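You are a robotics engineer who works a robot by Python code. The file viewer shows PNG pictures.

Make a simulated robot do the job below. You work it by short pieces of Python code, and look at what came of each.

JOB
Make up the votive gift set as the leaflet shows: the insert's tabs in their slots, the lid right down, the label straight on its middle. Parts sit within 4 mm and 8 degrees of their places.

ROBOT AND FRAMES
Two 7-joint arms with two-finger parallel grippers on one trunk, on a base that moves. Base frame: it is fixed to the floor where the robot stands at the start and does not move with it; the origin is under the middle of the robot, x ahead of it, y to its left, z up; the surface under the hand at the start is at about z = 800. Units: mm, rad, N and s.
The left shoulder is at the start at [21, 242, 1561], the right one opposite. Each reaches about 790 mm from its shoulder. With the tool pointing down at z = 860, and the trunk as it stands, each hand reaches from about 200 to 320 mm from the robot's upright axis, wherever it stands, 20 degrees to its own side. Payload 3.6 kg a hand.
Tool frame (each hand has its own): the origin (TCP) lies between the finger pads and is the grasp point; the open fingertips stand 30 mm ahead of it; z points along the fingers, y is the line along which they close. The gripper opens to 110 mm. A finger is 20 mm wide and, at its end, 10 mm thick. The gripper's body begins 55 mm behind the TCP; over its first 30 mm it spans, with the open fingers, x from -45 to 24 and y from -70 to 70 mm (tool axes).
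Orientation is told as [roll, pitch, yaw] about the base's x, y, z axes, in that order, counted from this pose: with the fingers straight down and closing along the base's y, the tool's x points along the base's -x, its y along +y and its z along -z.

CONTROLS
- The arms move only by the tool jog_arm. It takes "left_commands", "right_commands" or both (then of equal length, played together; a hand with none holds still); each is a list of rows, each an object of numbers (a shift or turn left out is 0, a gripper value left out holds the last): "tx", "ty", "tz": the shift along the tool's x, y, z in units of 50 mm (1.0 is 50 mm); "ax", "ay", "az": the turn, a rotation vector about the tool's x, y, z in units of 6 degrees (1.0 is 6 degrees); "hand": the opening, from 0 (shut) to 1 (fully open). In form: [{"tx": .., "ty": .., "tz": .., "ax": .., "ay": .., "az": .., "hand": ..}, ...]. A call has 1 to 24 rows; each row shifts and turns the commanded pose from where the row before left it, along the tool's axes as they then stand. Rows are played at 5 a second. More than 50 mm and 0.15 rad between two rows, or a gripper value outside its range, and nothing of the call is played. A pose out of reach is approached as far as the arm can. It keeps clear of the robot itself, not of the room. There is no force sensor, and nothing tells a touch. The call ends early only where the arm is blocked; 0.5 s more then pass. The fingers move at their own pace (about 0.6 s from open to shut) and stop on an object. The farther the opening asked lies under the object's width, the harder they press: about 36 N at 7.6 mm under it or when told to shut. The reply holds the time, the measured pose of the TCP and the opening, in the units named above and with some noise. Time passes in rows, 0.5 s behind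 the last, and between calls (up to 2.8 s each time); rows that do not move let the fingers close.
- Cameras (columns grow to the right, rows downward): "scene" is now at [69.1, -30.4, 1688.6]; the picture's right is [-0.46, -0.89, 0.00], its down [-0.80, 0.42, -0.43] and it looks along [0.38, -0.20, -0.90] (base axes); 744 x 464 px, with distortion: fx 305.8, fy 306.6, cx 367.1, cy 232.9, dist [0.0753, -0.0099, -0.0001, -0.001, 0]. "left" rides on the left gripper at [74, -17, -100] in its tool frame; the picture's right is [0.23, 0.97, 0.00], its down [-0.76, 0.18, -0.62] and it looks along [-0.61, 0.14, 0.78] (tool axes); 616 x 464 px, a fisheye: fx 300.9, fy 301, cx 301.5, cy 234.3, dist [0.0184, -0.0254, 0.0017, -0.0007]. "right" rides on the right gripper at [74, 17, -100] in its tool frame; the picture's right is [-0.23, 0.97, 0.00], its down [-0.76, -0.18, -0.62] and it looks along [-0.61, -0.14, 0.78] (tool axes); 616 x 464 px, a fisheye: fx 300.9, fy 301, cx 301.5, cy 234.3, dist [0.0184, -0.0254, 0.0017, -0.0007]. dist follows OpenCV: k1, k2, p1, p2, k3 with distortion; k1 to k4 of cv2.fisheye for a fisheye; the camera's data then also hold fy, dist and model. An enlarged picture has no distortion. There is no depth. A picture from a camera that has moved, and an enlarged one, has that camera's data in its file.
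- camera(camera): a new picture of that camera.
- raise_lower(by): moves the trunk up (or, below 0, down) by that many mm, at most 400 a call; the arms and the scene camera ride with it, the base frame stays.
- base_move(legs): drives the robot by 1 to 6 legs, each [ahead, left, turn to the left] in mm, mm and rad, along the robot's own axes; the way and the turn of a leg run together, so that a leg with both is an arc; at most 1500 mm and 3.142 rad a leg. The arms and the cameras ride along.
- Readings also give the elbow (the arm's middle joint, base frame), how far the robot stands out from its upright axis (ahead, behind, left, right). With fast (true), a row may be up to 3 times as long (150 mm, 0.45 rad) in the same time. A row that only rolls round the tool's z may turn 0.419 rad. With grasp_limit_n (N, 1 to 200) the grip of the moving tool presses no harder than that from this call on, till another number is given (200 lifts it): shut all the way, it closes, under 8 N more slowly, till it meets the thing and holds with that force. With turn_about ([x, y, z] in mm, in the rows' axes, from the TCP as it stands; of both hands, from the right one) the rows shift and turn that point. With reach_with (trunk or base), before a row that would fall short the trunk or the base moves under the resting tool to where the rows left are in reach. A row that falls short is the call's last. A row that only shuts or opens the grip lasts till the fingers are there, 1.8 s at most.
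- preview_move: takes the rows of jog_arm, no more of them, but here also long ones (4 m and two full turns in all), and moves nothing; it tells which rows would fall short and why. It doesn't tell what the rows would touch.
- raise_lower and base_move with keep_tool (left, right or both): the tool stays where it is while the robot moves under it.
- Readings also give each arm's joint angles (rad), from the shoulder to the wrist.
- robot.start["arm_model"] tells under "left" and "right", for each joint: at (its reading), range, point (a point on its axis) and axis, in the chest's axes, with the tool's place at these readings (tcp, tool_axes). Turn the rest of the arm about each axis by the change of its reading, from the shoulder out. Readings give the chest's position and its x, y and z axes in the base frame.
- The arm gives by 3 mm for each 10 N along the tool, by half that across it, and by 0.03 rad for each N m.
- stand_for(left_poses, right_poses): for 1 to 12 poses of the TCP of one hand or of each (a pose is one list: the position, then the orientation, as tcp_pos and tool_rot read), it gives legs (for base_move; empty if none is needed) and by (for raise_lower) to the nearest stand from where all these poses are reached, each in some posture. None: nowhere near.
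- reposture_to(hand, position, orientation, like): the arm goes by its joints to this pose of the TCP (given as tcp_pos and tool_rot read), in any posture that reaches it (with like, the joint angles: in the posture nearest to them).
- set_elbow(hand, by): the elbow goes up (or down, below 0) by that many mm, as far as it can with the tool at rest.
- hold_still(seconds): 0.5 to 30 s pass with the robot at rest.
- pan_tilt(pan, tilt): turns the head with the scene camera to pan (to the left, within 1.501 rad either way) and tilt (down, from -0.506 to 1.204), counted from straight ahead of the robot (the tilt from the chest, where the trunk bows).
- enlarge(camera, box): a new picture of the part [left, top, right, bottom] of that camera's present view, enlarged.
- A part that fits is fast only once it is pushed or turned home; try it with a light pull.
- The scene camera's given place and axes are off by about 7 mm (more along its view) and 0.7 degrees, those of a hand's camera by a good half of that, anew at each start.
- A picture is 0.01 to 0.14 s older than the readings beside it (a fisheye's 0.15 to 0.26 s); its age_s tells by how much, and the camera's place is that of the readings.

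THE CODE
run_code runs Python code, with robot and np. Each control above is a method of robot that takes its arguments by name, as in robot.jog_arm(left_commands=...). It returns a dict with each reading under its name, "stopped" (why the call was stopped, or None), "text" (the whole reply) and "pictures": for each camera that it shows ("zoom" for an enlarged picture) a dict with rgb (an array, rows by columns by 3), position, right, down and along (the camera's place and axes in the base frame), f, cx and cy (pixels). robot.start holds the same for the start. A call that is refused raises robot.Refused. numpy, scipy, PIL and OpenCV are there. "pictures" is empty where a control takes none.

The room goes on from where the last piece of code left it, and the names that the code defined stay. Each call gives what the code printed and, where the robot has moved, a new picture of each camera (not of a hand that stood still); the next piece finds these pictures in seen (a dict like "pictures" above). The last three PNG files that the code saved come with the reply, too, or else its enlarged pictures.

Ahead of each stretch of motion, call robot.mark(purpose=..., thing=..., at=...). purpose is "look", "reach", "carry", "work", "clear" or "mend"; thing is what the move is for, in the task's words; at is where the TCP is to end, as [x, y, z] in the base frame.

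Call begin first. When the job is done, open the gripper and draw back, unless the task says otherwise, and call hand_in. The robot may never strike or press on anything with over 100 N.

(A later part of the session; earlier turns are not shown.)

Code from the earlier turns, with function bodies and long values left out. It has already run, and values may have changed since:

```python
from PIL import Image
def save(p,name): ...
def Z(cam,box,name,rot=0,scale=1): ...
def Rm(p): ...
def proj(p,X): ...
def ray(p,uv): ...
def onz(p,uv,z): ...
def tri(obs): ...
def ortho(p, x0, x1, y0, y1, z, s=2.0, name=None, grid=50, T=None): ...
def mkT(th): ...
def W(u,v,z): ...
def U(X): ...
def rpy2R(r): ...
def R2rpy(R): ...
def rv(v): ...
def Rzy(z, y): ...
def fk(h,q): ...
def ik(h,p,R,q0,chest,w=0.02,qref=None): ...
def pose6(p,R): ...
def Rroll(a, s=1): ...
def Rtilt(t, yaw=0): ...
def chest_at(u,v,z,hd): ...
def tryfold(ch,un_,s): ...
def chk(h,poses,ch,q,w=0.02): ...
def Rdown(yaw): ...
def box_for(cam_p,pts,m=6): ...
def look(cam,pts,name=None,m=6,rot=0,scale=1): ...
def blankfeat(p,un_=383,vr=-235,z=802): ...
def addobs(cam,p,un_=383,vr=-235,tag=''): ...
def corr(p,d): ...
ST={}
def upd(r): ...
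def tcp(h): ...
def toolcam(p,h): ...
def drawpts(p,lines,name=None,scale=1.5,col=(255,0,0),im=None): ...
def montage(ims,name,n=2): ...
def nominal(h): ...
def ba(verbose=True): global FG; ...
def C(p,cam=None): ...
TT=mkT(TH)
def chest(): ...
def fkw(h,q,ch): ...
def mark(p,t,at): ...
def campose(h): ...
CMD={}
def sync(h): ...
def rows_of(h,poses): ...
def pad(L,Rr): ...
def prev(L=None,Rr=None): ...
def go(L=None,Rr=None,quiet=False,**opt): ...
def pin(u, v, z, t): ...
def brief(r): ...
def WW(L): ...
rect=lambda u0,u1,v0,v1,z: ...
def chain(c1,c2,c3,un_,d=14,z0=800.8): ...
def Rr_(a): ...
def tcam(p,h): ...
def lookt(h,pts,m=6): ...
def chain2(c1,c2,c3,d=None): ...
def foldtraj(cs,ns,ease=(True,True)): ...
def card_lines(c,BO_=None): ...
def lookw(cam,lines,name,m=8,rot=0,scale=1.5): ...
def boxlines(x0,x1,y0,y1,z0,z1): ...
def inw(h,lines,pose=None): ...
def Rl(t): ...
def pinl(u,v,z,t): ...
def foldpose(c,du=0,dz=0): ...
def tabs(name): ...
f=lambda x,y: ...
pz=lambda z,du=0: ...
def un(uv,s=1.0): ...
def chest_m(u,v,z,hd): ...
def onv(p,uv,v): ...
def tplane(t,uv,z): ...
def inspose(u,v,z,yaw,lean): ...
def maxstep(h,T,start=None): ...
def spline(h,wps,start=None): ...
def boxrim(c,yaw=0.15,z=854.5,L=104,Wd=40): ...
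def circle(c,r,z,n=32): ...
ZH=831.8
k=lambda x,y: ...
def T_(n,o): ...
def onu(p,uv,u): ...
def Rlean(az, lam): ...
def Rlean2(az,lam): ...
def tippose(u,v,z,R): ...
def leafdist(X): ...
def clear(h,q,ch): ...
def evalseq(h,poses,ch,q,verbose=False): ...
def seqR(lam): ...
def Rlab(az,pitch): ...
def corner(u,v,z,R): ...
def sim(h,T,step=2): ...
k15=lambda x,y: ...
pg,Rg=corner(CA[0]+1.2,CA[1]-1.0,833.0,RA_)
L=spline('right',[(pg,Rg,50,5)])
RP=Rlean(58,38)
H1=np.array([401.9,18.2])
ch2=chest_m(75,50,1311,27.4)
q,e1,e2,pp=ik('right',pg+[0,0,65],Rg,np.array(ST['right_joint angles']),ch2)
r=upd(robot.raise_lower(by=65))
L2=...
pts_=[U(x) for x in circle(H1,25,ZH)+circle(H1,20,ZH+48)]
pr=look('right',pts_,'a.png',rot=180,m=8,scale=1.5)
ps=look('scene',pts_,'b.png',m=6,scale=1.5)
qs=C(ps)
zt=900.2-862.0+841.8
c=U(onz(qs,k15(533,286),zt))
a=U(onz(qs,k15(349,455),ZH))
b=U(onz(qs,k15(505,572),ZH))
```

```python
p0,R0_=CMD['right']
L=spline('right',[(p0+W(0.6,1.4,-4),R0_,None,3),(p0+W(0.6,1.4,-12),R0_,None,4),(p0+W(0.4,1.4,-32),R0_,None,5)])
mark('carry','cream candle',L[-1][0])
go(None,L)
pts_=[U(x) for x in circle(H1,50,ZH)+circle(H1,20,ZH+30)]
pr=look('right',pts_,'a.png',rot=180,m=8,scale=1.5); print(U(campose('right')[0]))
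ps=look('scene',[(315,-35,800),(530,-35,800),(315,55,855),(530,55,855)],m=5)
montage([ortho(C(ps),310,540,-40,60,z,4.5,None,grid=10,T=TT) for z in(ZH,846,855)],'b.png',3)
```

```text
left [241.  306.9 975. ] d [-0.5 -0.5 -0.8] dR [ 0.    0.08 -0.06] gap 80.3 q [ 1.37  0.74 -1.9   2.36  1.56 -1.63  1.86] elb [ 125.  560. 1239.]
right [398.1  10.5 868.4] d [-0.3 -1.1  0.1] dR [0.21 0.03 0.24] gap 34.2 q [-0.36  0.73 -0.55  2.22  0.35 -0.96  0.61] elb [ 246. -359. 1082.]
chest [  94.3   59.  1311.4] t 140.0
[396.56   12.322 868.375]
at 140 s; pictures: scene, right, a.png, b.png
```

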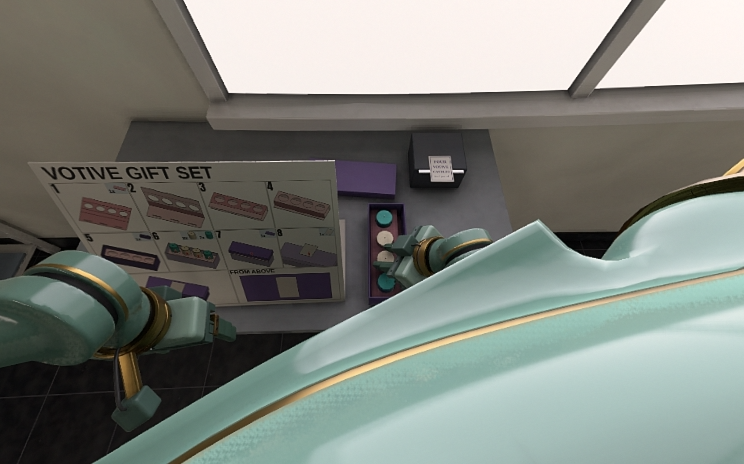

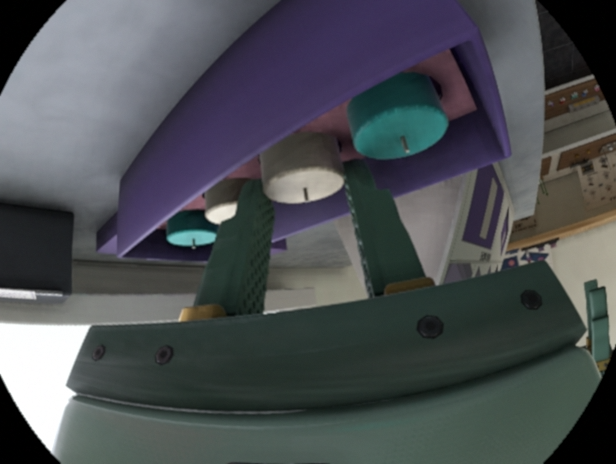

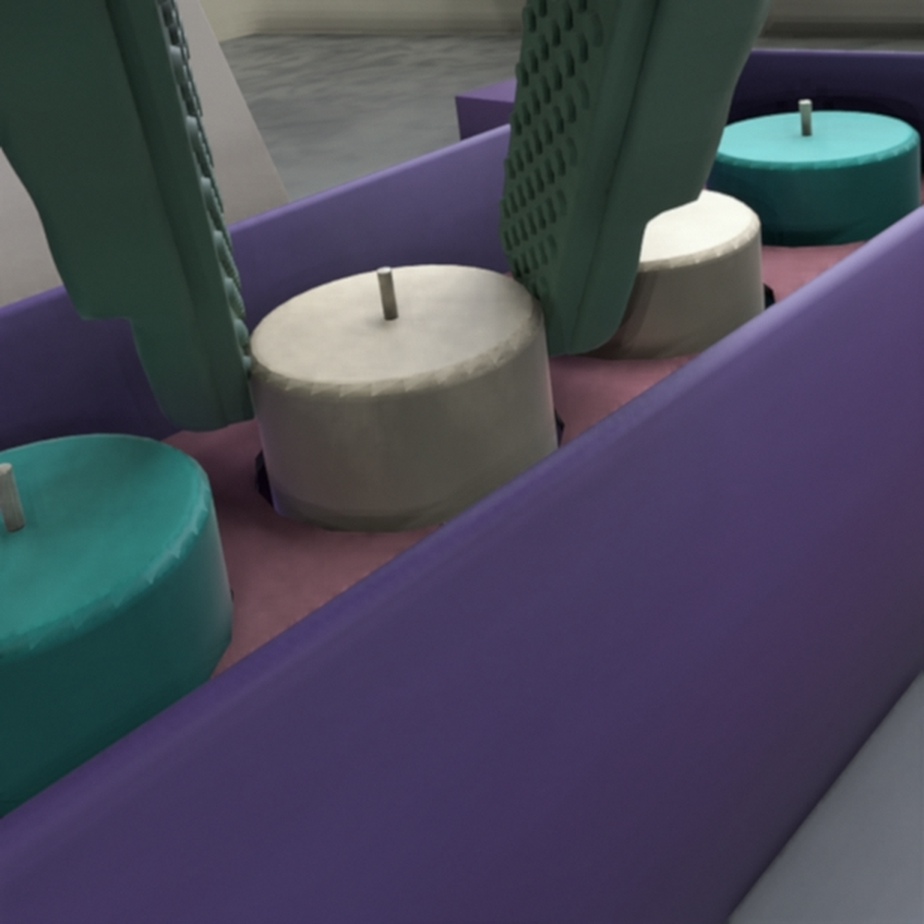

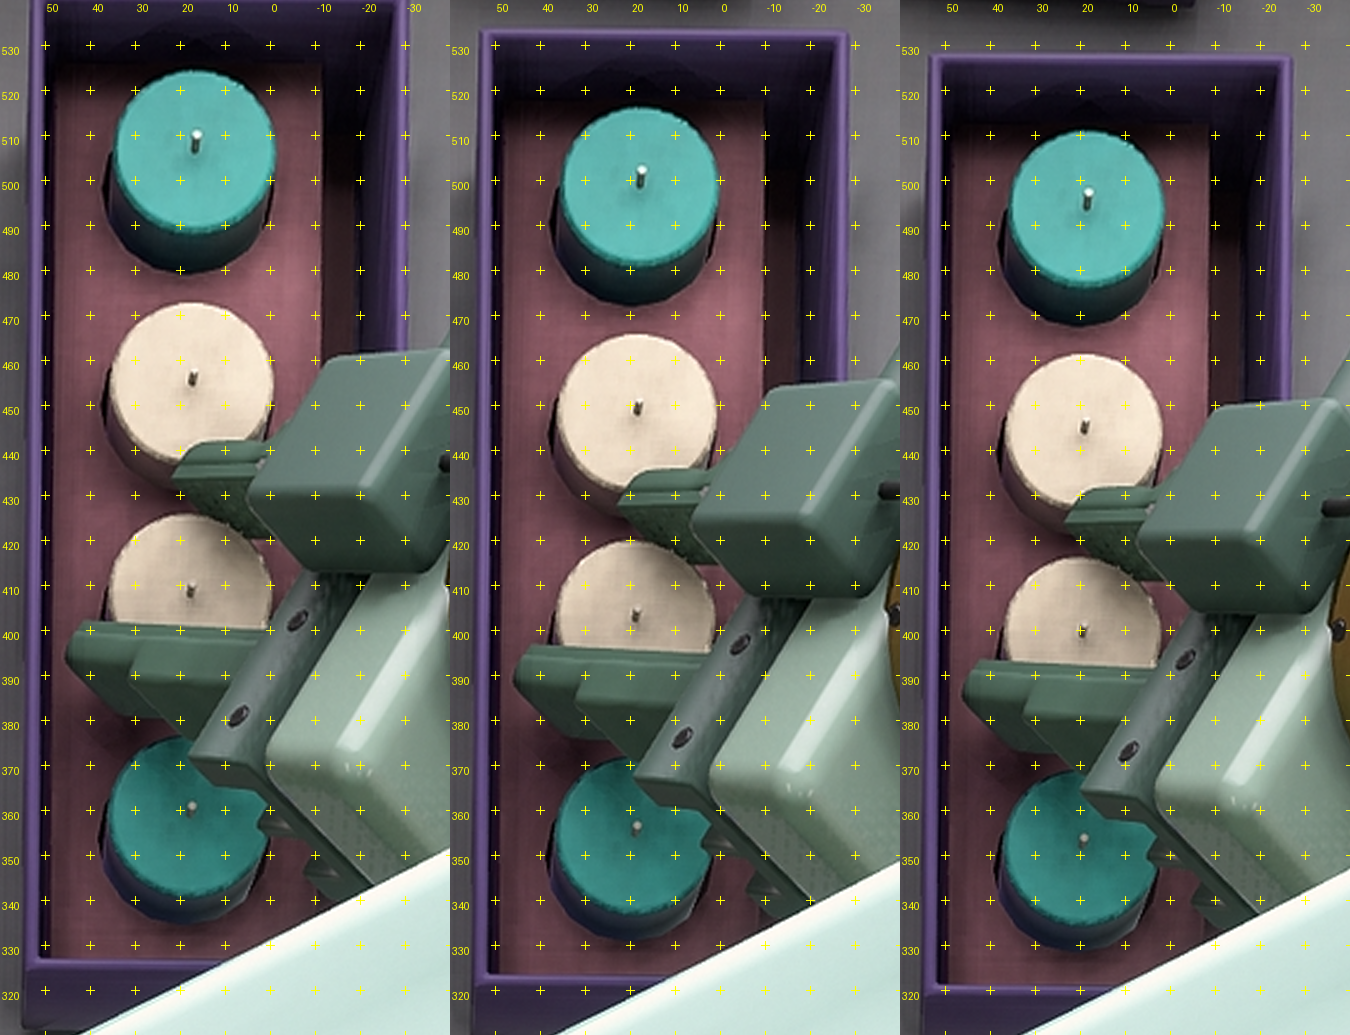

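```python
p0,R0_=CMD['right']
L=spline('right',[(p0+W(-3.8,-0.2,0),R0_,None,3),(p0+W(-3.3,-0.2,-1.8),R0_,None,2)])
mark('carry','cream candle',L[-1][0])
go(None,L)
ps=look('scene',[(315,-35,800),(530,-35,800),(315,55,855),(530,55,855)],m=5)
montage([ortho(C(ps),310,540,-40,60,z,4.5,None,grid=10,T=TT) for z in(ZH,846,855)],'b.png',3)
```

```text
left [241.  306.9 975. ] d [-0.6 -0.6 -0.8] dR [ 0.    0.08 -0.06] gap 80.3 q [ 1.37  0.74 -1.9   2.36  1.56 -1.63  1.86] elb [ 125.  560. 1239.]
right [393.8  12.  865.9] d [-1.3  0.6 -0.6] dR [0.25 0.11 0.31] gap 34.2 q [-0.37  0.72 -0.55  2.22  0.34 -0.95  0.61] elb [ 241. -355. 1080.]
chest [  94.2   58.9 1311.4] t 141.3
at 141 s; pictures: scene, right, b.png
```

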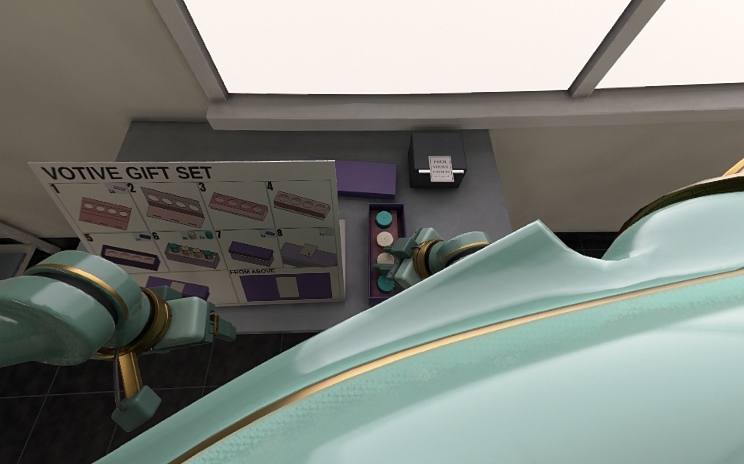

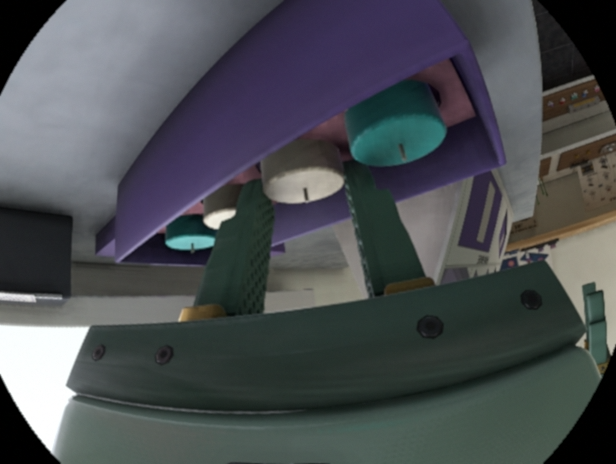

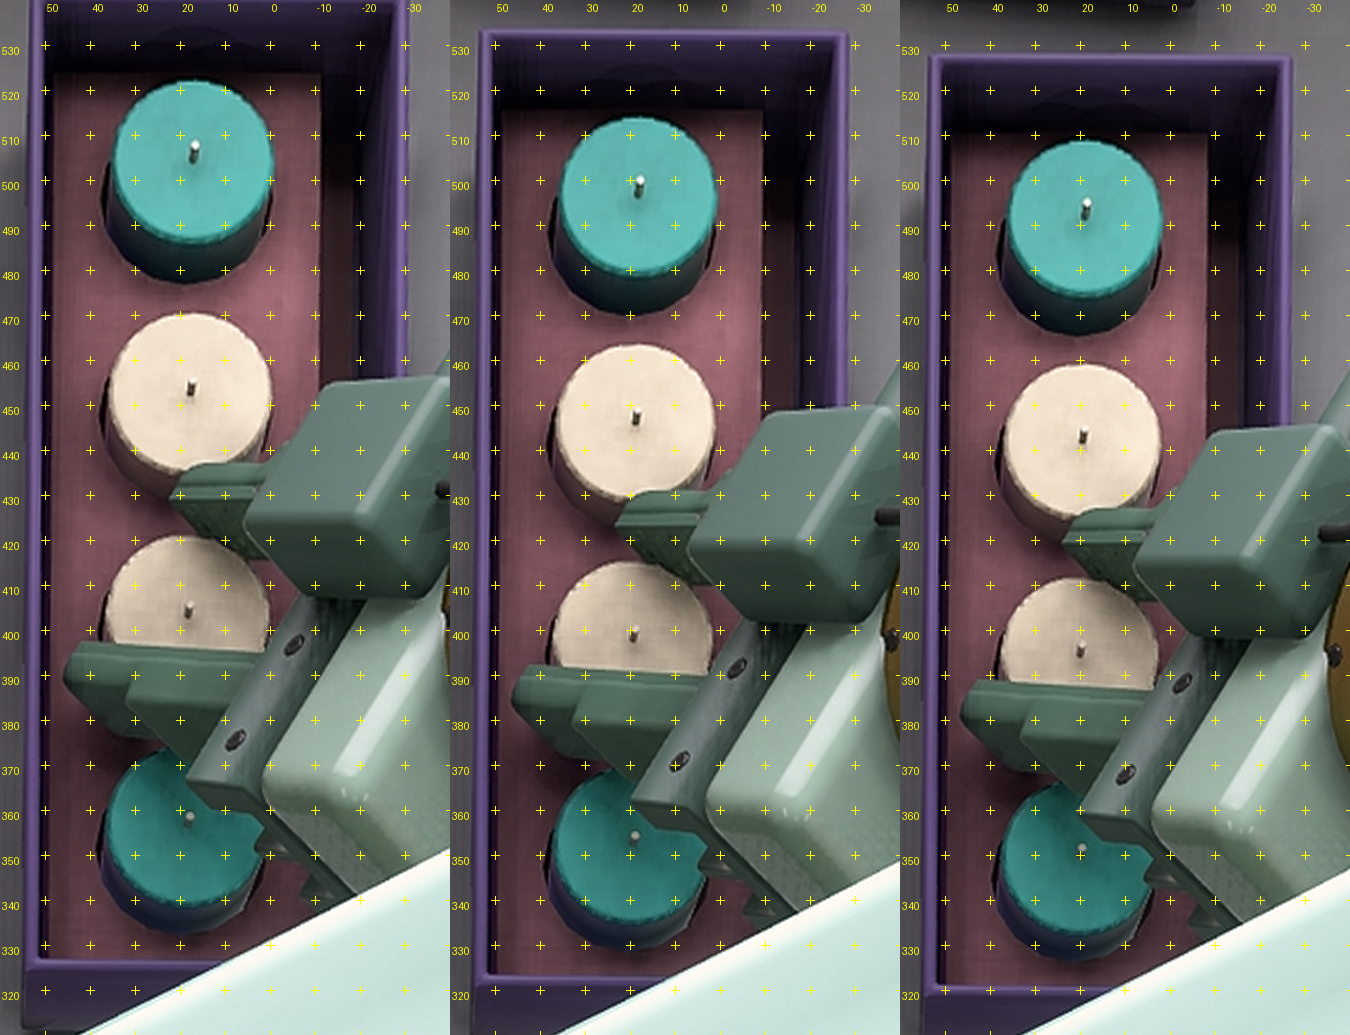

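```python
p0,R0_=CMD['right']
mark('clear','cream candle',p0+W(0,0,30))
go(None,[(p0,R0_,38.5),(p0,R0_,38.5)],quiet=True)
LID=np.array([624.6,91.0]); YL=84.9
L=spline('right',[(p0+W(0,-1,27),R0_,38.5,4),(W(500,30,915),Rlean(68,22),102,5),(W(LID[0]-12,LID[1]-6,895),Rlean(YL,2),102,6),(W(LID[0],LID[1],868),Rdown(YL),102,4)]); print(len(L))
sim('right',L,3); prev(None,L)
mark('reach','lid',L[-1][0])
go(None,L)
def lidrect(c,yaw,z,L=107.7,Wd=43.8): return boxrim(c,yaw,z,L,Wd)
pr=lookw('right',[lidrect(LID,YL,822)],'a.png',rot=180,m=15,scale=2); print(U(campose('right')[0]))
psb=look('scene',[(315,-35,800),(530,-35,800),(315,55,855),(530,55,855)],'b.png',m=5,scale=1.5)
```

```text
19
0 [395.  11. 870.] [-0.37  0.73 -0.55  2.23  0.35 -0.97  0.62] err 0.0 clear 84 elb [ 242. -356. 1079.]
3 [395.  10. 893.] [-0.37  0.75 -0.52  2.31  0.39 -1.05  0.65] err 0.0 clear 92 elb [ 246. -362. 1084.]
6 [449.  19. 910.] [-0.08  0.81 -0.55  2.26  0.81 -1.32  0.6 ] err 0.0 clear 64 elb [ 315. -340. 1082.]
9 [521.  37. 914.] [ 0.31  0.74 -0.64  1.99  1.23 -1.64  0.48] err 0.0 clear 53 elb [ 386. -284. 1081.]
12 [588.  71. 904.] [ 0.62  0.54 -0.76  1.57  1.39 -1.89  0.29] err 0.0 clear 59 elb [ 436. -199. 1088.]
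15 [617.  87. 888.] [ 0.74  0.42 -0.8   1.3   1.36 -1.9   0.15] err 0.0 clear 78 elb [ 450. -153. 1096.]
18 [625.  91. 868.] [ 0.76  0.38 -0.81  1.18  1.3  -1.84  0.08] err 0.0 clear 76 elb [ 449. -137. 1095.]
preview: every row is in reach
left [241.1 306.9 974.9] d [-0.4 -0.5 -0.9] dR [ 0.    0.08 -0.06] gap 80.3 q [ 1.37  0.74 -1.9   2.36  1.56 -1.63  1.86] elb [ 125.  560. 1239.]
right [623.   92.  868.4] d [-1.6  1.   0.4] dR [ 0.11 -0.01  0.05] gap 102.0 q [ 0.77  0.39 -0.84  1.19  1.32 -1.83  0.09] elb [ 451. -139. 1097.]
chest [  94.3   59.1 1311.4] t 146.7
[623.717  92.524 868.964]
at 147 s; pictures: scene, right, a.png, b.png
```

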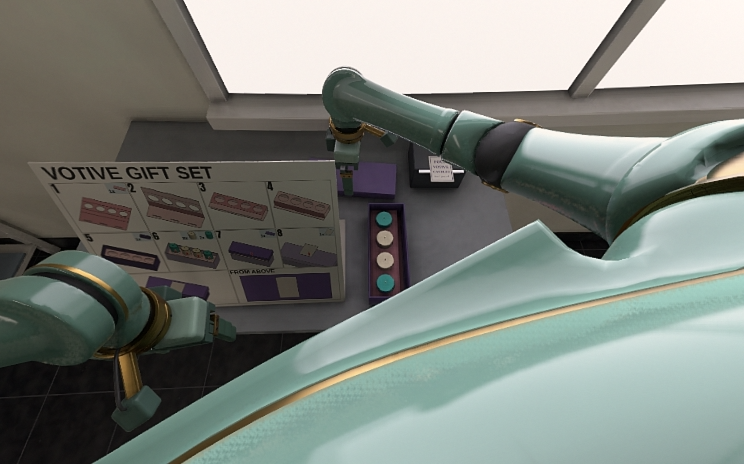

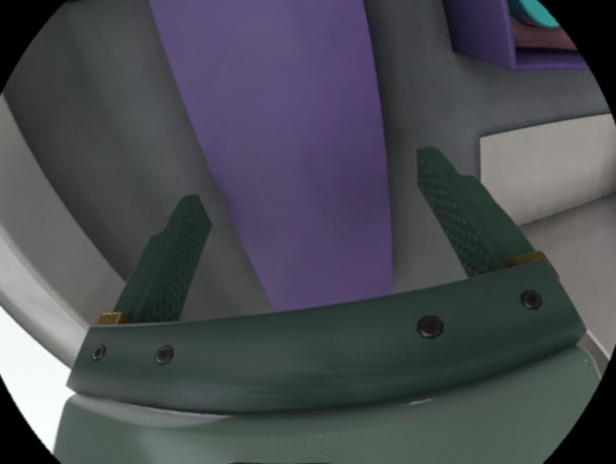

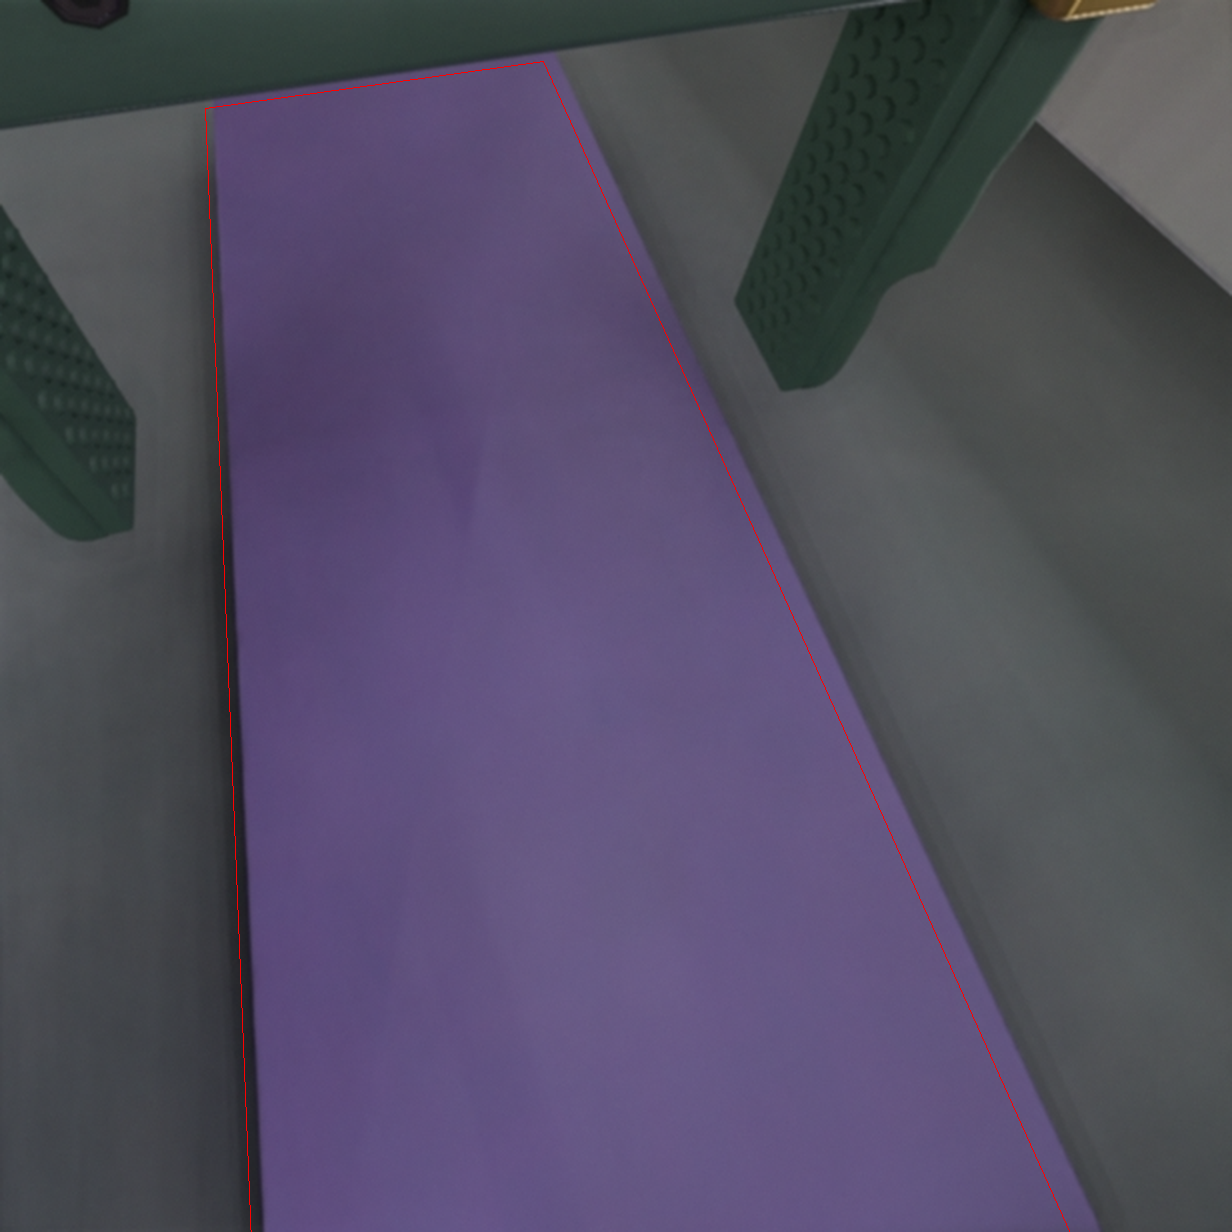

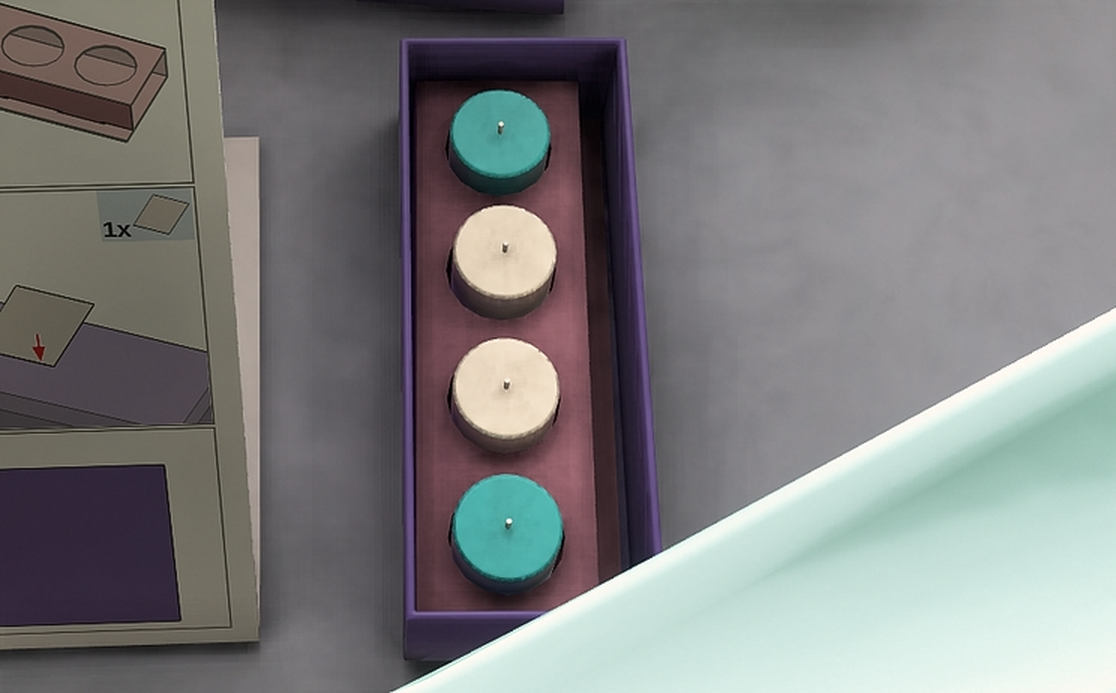

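```python
q=C(pr)
e=[U(onz(q,un(uv,2),822)) for uv in((214,110),(264,1228),(557,55),(1098,1228))]; print(np.round(e,1))
for a,b in((0,1),(2,3)): d=e[a]-e[b]; print(np.degrees(np.arctan2(d[1],d[0])), e[b][0]+d[0]*(91-e[b][1])/d[1])
p0,R0_=CMD['right']
pg=p0+W(3.3,-1.0,-33)
L=spline('right',[(pg+[0,0,16],R0_,102,3),(pg,R0_,102,3)])
mark('reach','lid',pg)
go(None,L,quiet=True)
go(None,[(pg,R0_,60)],grasp_limit_n=18)
ps=look('scene',[(570,-25,800),(690,-25,822),(570,130,800),(690,130,900)],'b.png',m=5,scale=1.5); PSL=ps; TCPL=(tcp('right'),campose('right'))
```

```text
[[592.8 200.3 822. ]
 [574.9  10.  822. ]
 [682.4 195.1 822. ]
 [662.2 -18.6 822. ]]
84.64262648360265 582.5381048766561
84.60455487218802 672.5726195303387
left [241.  306.9 974.9] d [-0.5 -0.5 -0.9] dR [ 0.    0.08 -0.06] gap 80.3 q [ 1.37  0.74 -1.9   2.36  1.56 -1.63  1.86] elb [ 125.  560. 1239.]
right [626.5  91.6 836.1] d [-1.4  1.6  1.1] dR [ 0.24  0.09 -0.07] gap 88.2 q [ 0.76  0.35 -0.86  1.05  1.24 -1.69 -0.02] elb [ 449. -130. 1095.]
chest [  94.2   59.1 1311.4] t 149.2
at 149 s; pictures: scene, right, b.png
```

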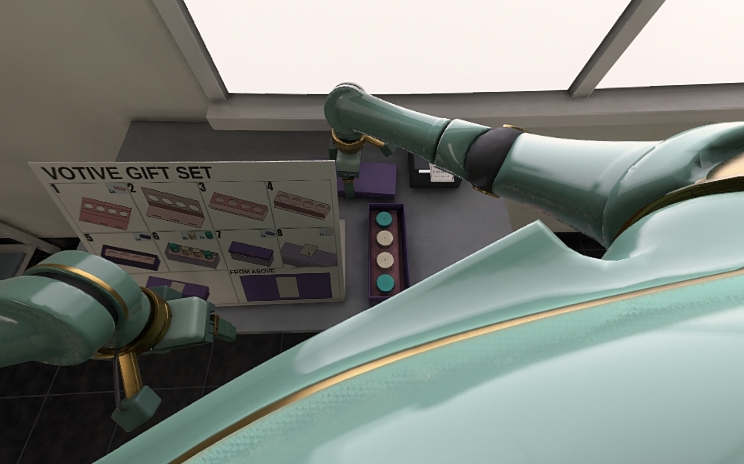

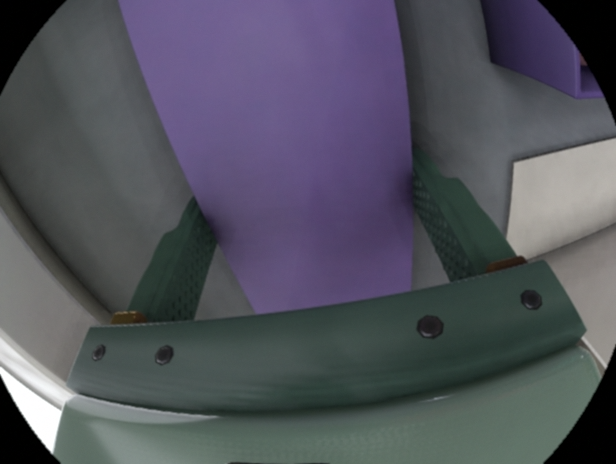

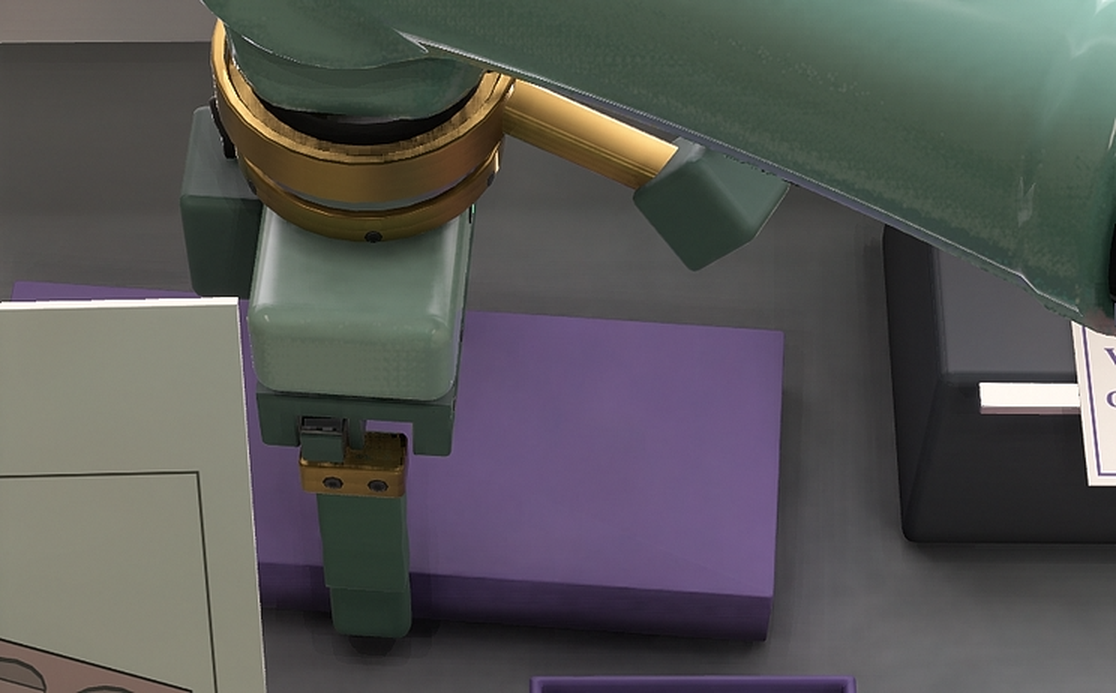

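```python
qs=C(ps)
fl,fr,nr=[U(onz(qs,k15(*uv),822.5)) for uv in((13,281),(783,331),(774,596))]
print(fl,fr,nr,np.linalg.norm(fl-fr),np.linalg.norm(fr-nr),np.degrees(np.arctan2(*(fl-fr)[1::-1])))
ctr=(fl+nr)/2; print('centre',ctr,'bottom',U(onz(qs,k15(767,640),800)),'finger',U(onz(qs,k15(371,630),807)),U(TCPL[0][0]),U(TCPL[1][0]))
qb=C(psb)
bfl,bfr,bnl=[U(onz(qb,k15(*uv),855)) for uv in((400,38),(626,38),(403,620))]; print(bfl,bfr,bnl,(bfr+bnl)/2,np.degrees(np.arctan2(*(bfl-bnl)[1::-1])))
BX=((bfr+bnl)/2)[:2]
```

```text
[679.815 196.881 822.5  ] [660.514 -19.884 822.5  ] [572.711 -12.669 822.5  ] 217.62264595120095 88.0996012012337 84.9117778792882
centre [626.263  92.106 822.5  ] bottom [573.052 -12.793 800.   ] finger [572.824  95.278 807.   ] [626.543  91.615 836.1  ] [627.276  90.954 835.381]
[528.77   53.336 855.   ] [528.034 -27.575 855.   ] [319.086  55.409 855.   ] [423.56   13.917 855.   ] -0.5663015885532818
at 149 s; pictures: none, as the robot has not moved
```

```python
p0,R0_=CMD['right']; YBX=-0.55
L=spline('right',[(p0+W(-4,-2,55),R0_,None,4),(W(560,45,922),Rdown(58),None,6),(W(460,16,915),Rdown(12),None,7),(W(BX[0]+1,BX[1]-0.5,895),Rdown(YBX),None,5)]); print(len(L))
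sim('right',L,3); prev(None,L+[(W(BX[0],BX[1],868),Rdown(YBX),None)])
mark('carry','lid',L[-1][0])
go(None,L)
ps=look('scene',[(310,-35,800),(535,-35,800),(310,62,880),(535,62,880)],'a.png',m=5,scale=1.5)
ps2=look('scene',[(310,0,800),(345,0,800),(310,62,880),(345,62,880)],'b.png',m=5,scale=1.5)
pl=look('left',[(310,-35,800),(535,-35,800),(310,62,880),(535,62,880)],'c.png',rot=180,m=5,scale=1.5)
```

```text
22
0 [628.  90. 842.] [ 0.76  0.35 -0.85  1.07  1.26 -1.72 -0.  ] err 0.0 clear 77 elb [ 448. -129. 1094.]
3 [624.  88. 890.] [ 0.78  0.42 -0.84  1.26  1.38 -1.9   0.15] err 0.0 clear 81 elb [ 456. -147. 1103.]
6 [600.  70. 912.] [ 0.73  0.52 -0.83  1.48  1.47 -2.01  0.47] err 0.0 clear 70 elb [ 453. -180. 1102.]
9 [560.  45. 922.] [ 0.65  0.63 -0.84  1.72  1.54 -2.07  0.92] err 0.0 clear 49 elb [ 443. -220. 1100.]
12 [516.  29. 920.] [ 0.56  0.7  -0.85  1.9   1.53 -2.08  1.39] err 0.0 clear 32 elb [ 429. -247. 1097.]
15 [471.  18. 917.] [ 0.47  0.74 -0.88  2.05  1.49 -2.09  1.86] err 0.0 clear 32 elb [ 413. -266. 1092.]
18 [441.  14. 907.] [ 0.4   0.73 -0.9   2.12  1.43 -2.09  2.11] err 0.0 clear 29 elb [ 399. -272. 1084.]
21 [425.  13. 895.] [ 0.36  0.72 -0.91  2.13  1.37 -2.07  2.22] err 0.0 clear 28 elb [ 388. -274. 1077.]
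preview: every row is in reach
left [241.  306.9 974.9] d [-0.5 -0.5 -0.9] dR [ 0.    0.08 -0.06] gap 80.3 q [ 1.37  0.74 -1.91  2.36  1.56 -1.63  1.86] elb [ 126.  564. 1240.]
right [422.8  13.5 894.7] d [-1.7  0.1 -0.3] dR [ 0.11 -0.06  0.01] gap 88.2 q [ 0.33  0.71 -0.89  2.13  1.36 -2.09  2.22] elb [ 383. -272. 1072.]
chest [  93.9   58.4 1311.6] t 154.1
at 154 s; pictures: scene, right, a.png, b.png, c.png
```

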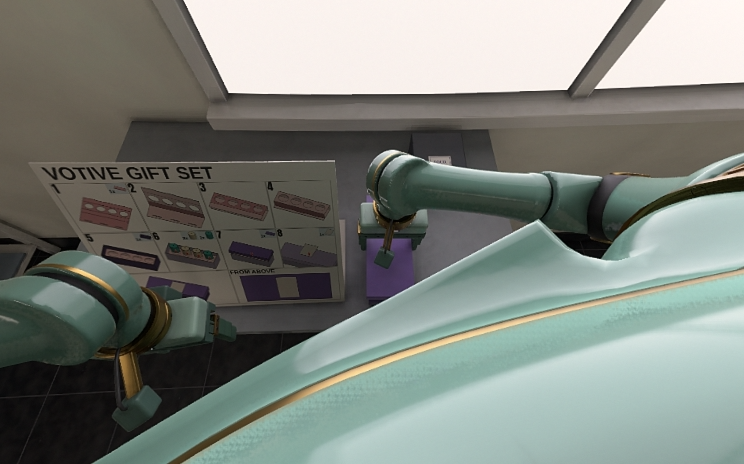

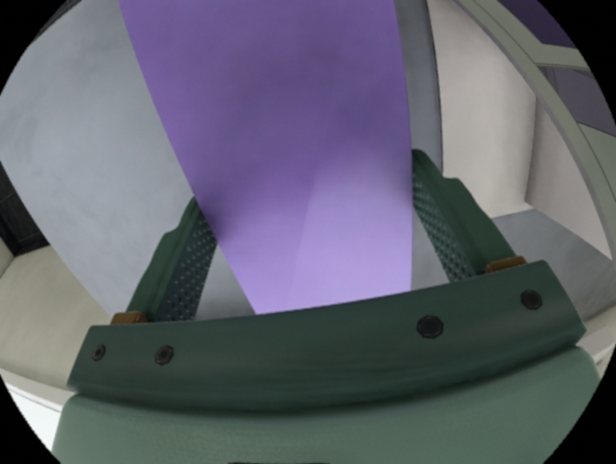

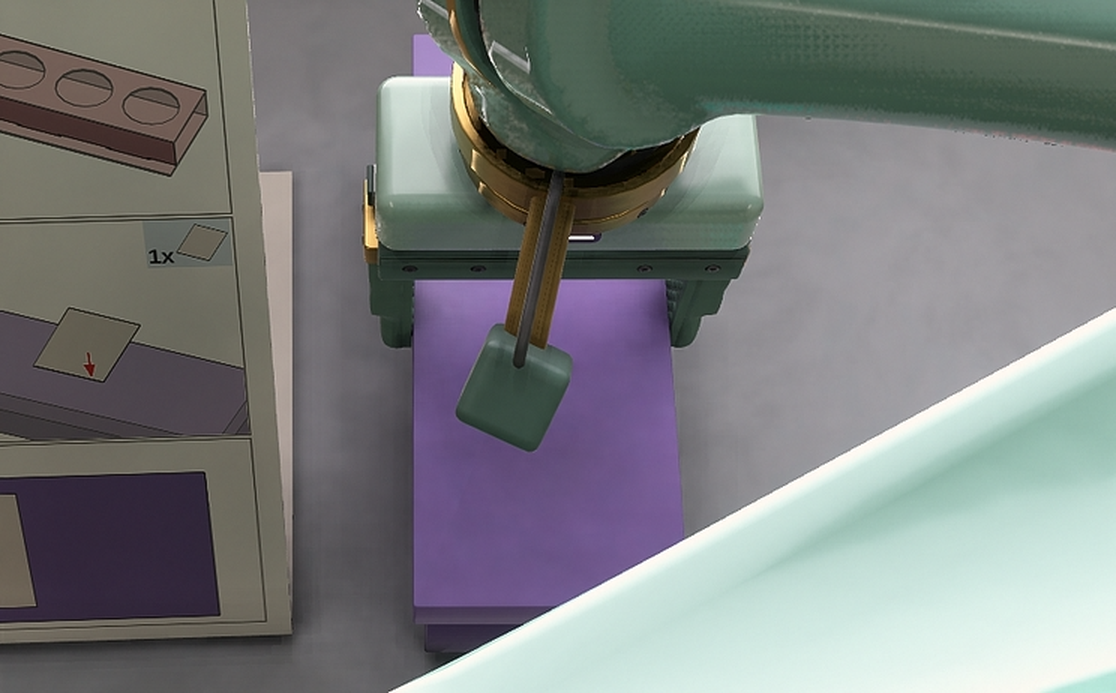

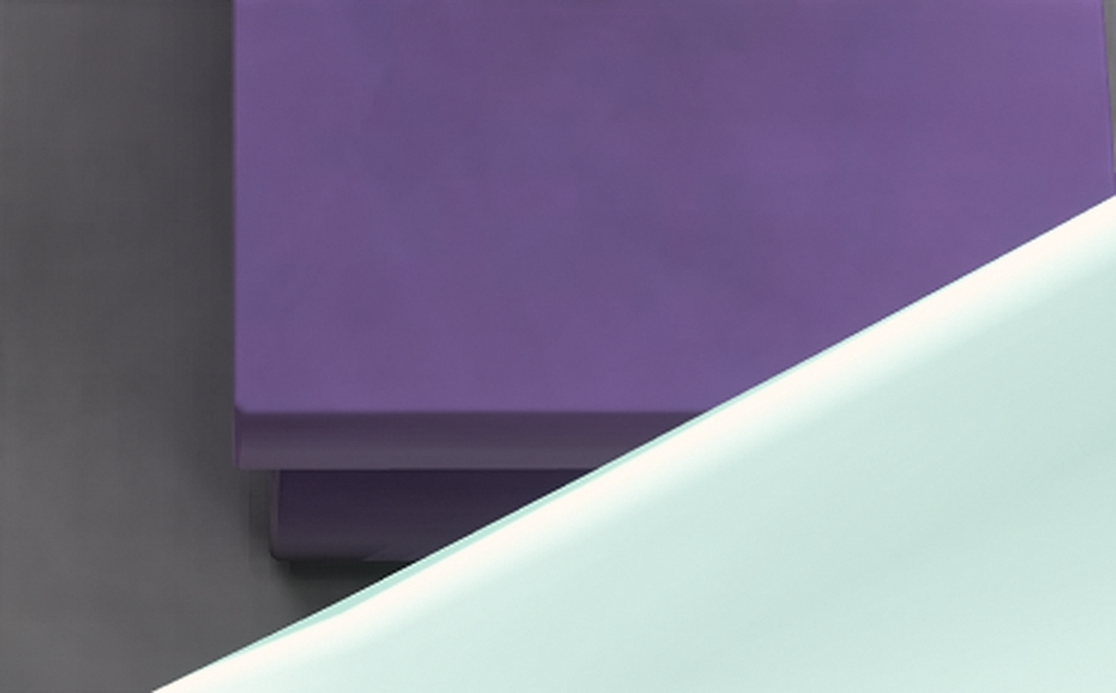

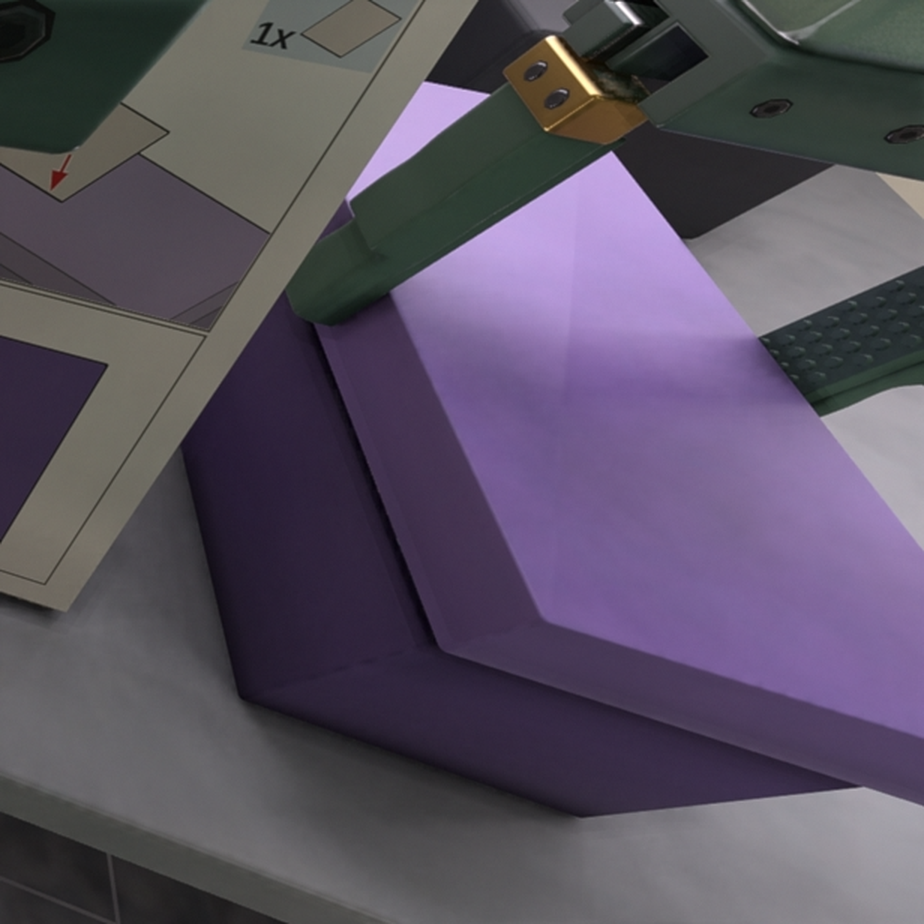

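```python
q2=C(ps2); q1=C(ps)
zb=894.7-835.8+800
lb=U(onz(q2,k15(235,469),zb)); bb=U(onz(q2,k15(271,559),800)); print('lid bottom nl',lb,'box bottom nl',bb,lb-bb)
a=U(onz(q1,k15(414,34),zb+22.5)); b=U(onz(q1,k15(414,606),zb+22.5)); print(a,b,np.degrees(np.arctan2(*(a-b)[1::-1])),np.linalg.norm(a-b))
print('box bottom nl earlier',U(onz(qb,k15(403,659),800)),bnl)
ql=C(pl)
print(U(onz(ql,un((441,651),1.5),zb)),U(onz(ql,un((240,697),1.5),800)),U(onz(ql,un((582,817),1.5),800)))
```

```text
lid bottom nl [315.048  58.938 858.9  ] box bottom nl [318.988  54.551 800.   ] [-3.94   4.387 58.9  ]
[533.137  56.183 881.4  ] [315.404  58.896 881.4  ] -0.7139385799876226 217.7503016655551
box bottom nl earlier [319.402  54.828 800.   ] [319.086  55.409 855.   ]
[317.335  59.239 858.9  ] [320.816  57.522 800.   ] [320.088 -21.954 800.   ]
at 154 s; pictures: none, as the robot has not moved
```

```python
p0,R0_=CMD['right']; R1=rv([0,0,np.radians(0.1)])@R0_
L=spline('right',[(p0+W(0,0,-9),R1,None,4)])
mark('carry','lid',p0+W(0,0,-25))
r=go(None,L)
d=tcp('right')[0][2]-CMD['right'][0][2]
if d<2.0:
    L=spline('right',[(p0+W(0,0,-22),R1,None,4),(p0+W(0,0,-29.5),R1,None,4)])
    mark('work','lid',L[-1][0])
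    go(None,L)
pl=look('left',[(310,-35,800),(535,-35,800),(310,62,880),(535,62,880)],'c.png',rot=180,m=5,scale=1.5)
ps=look('scene',[(310,-35,800),(535,-35,800),(310,62,880),(535,62,880)],'a.png',m=5,scale=1.5)
```

```text
left [241.  306.9 974.9] d [-0.5 -0.5 -0.9] dR [ 0.    0.08 -0.06] gap 80.3 q [ 1.37  0.74 -1.91  2.36  1.56 -1.63  1.86] elb [ 126.  564. 1240.]
right [423.3  12.4 886.6] d [-1.2 -1.   0.6] dR [ 0.11 -0.   -0.03] gap 88.2 q [ 0.32  0.7  -0.89  2.11  1.33 -2.06  2.18] elb [ 381. -270. 1071.]
chest [  93.9   58.4 1311.6] t 155.2
left [240.9 307.1 974.8] d [-0.7 -0.3 -1. ] dR [ 0.    0.08 -0.06] gap 80.3 q [ 1.37  0.74 -1.91  2.36  1.56 -1.63  1.86] elb [ 126.  564. 1240.]
right [423.3  14.1 871.5] d [-1.3  0.7  6. ] dR [ 0.11 -0.   -0.03] gap 88.2 q [ 0.3   0.69 -0.89  2.06  1.27 -2.    2.12] elb [ 374. -272. 1066.]
chest [  93.1   59.2 1311.1] t 156.9
at 157 s; pictures: scene, right, c.png, a.png
```

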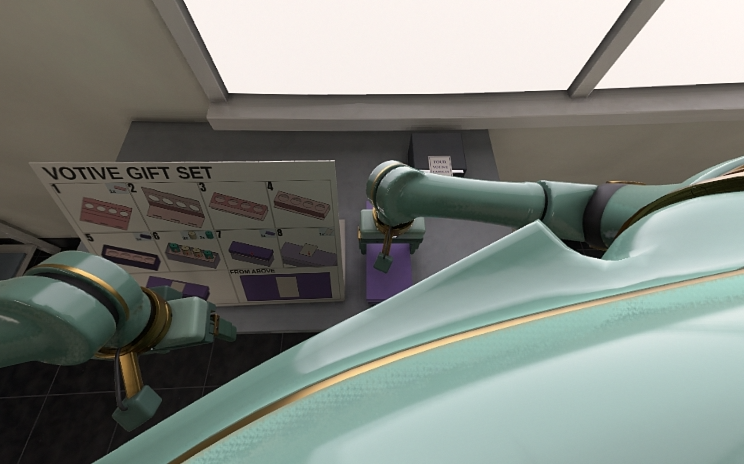

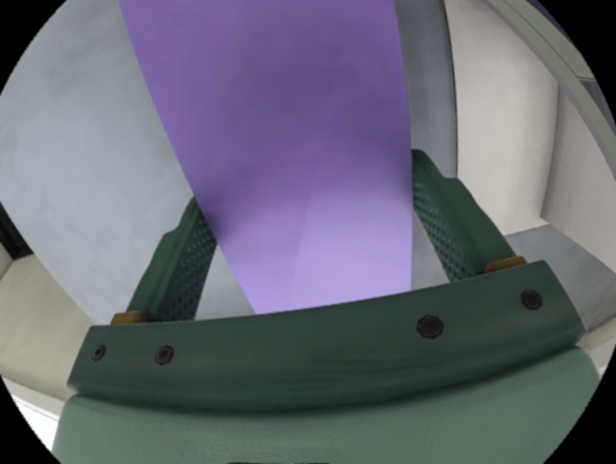

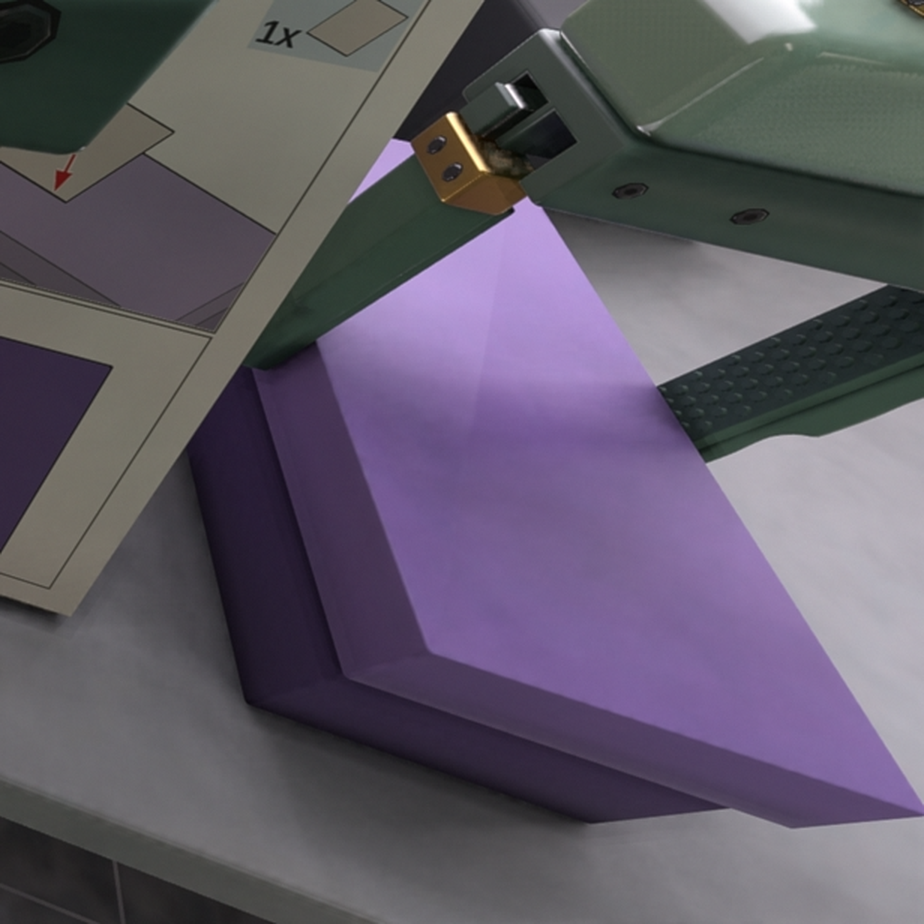

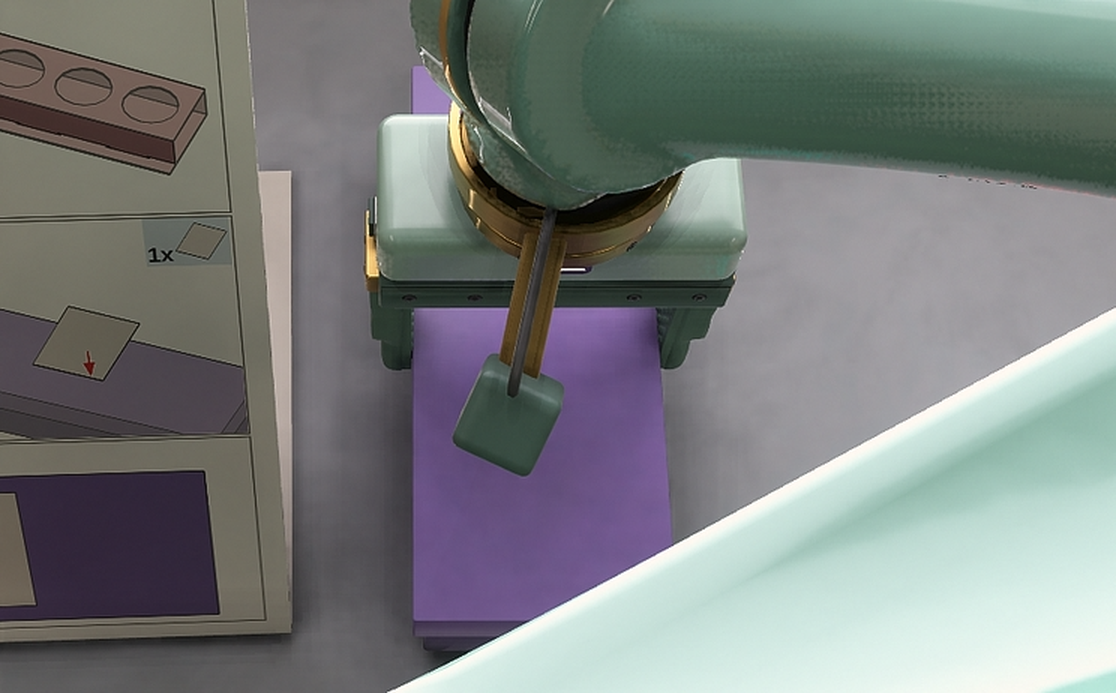

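```python
import inspect
print(ST.keys())
print(tcp('right'), CMD['right'])
```

```text
dict_keys(['stopped', 'time_s', 'left_tcp_pos', 'left_tool_rot', 'left_finger_gap', 'left_joint angles', 'left_elbow', 'right_tcp_pos', 'right_tool_rot', 'right_finger_gap', 'right_joint angles', 'right_elbow', 'trunk travel left (down, up)', 'robot x, y, heading', 'stands out', 'chest position', 'chest axes', 'head pan, tilt', 'left hand out of reach, approached as far as the arm can', "left joints allow a turn about the tool's z of", "right joints allow a turn about the tool's z of"])
(array([ 403.9, -127.3,  871.5]), array([[-0.94 ,  0.34 ,  0.001],
       [ 0.34 ,  0.94 ,  0.002],
       [-0.   ,  0.002, -1.   ]])) (array([ 404.911, -128.367,  865.5  ]), array([[-0.941,  0.34 ,  0.   ],
       [ 0.34 ,  0.941,  0.   ],
       [ 0.   ,  0.   , -1.   ]]))
at 157 s; pictures: none, as the robot has not moved
```

```python
print(ST['head pan, tilt'], ST['robot x, y, heading'], ST['chest position'], ST['trunk travel left (down, up)'])
pS=robot.camera(camera='scene')['pictures']['scene']; Image.fromarray(pS['rgb']).resize((1116,696),Image.LANCZOS).save('s.png')
pL0=look('left',[(380,-35,800),(315,60,800),(535,60,860),(535,-35,860),(315,-35,860)],'l0.png',m=6,rot=0,scale=1.5)
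pR=robot.camera(camera='right')['pictures']['right']; Image.fromarray(pR['rgb']).resize((924,696),Image.LANCZOS).save('r.png')
```

```text
[-0.482, 1.122] [88.3, 24.1, 0.139] [107.5, 24.9, 1311.1] [-425.0, 338.0]
at 157 s; pictures: s.png, l0.png, r.png
```

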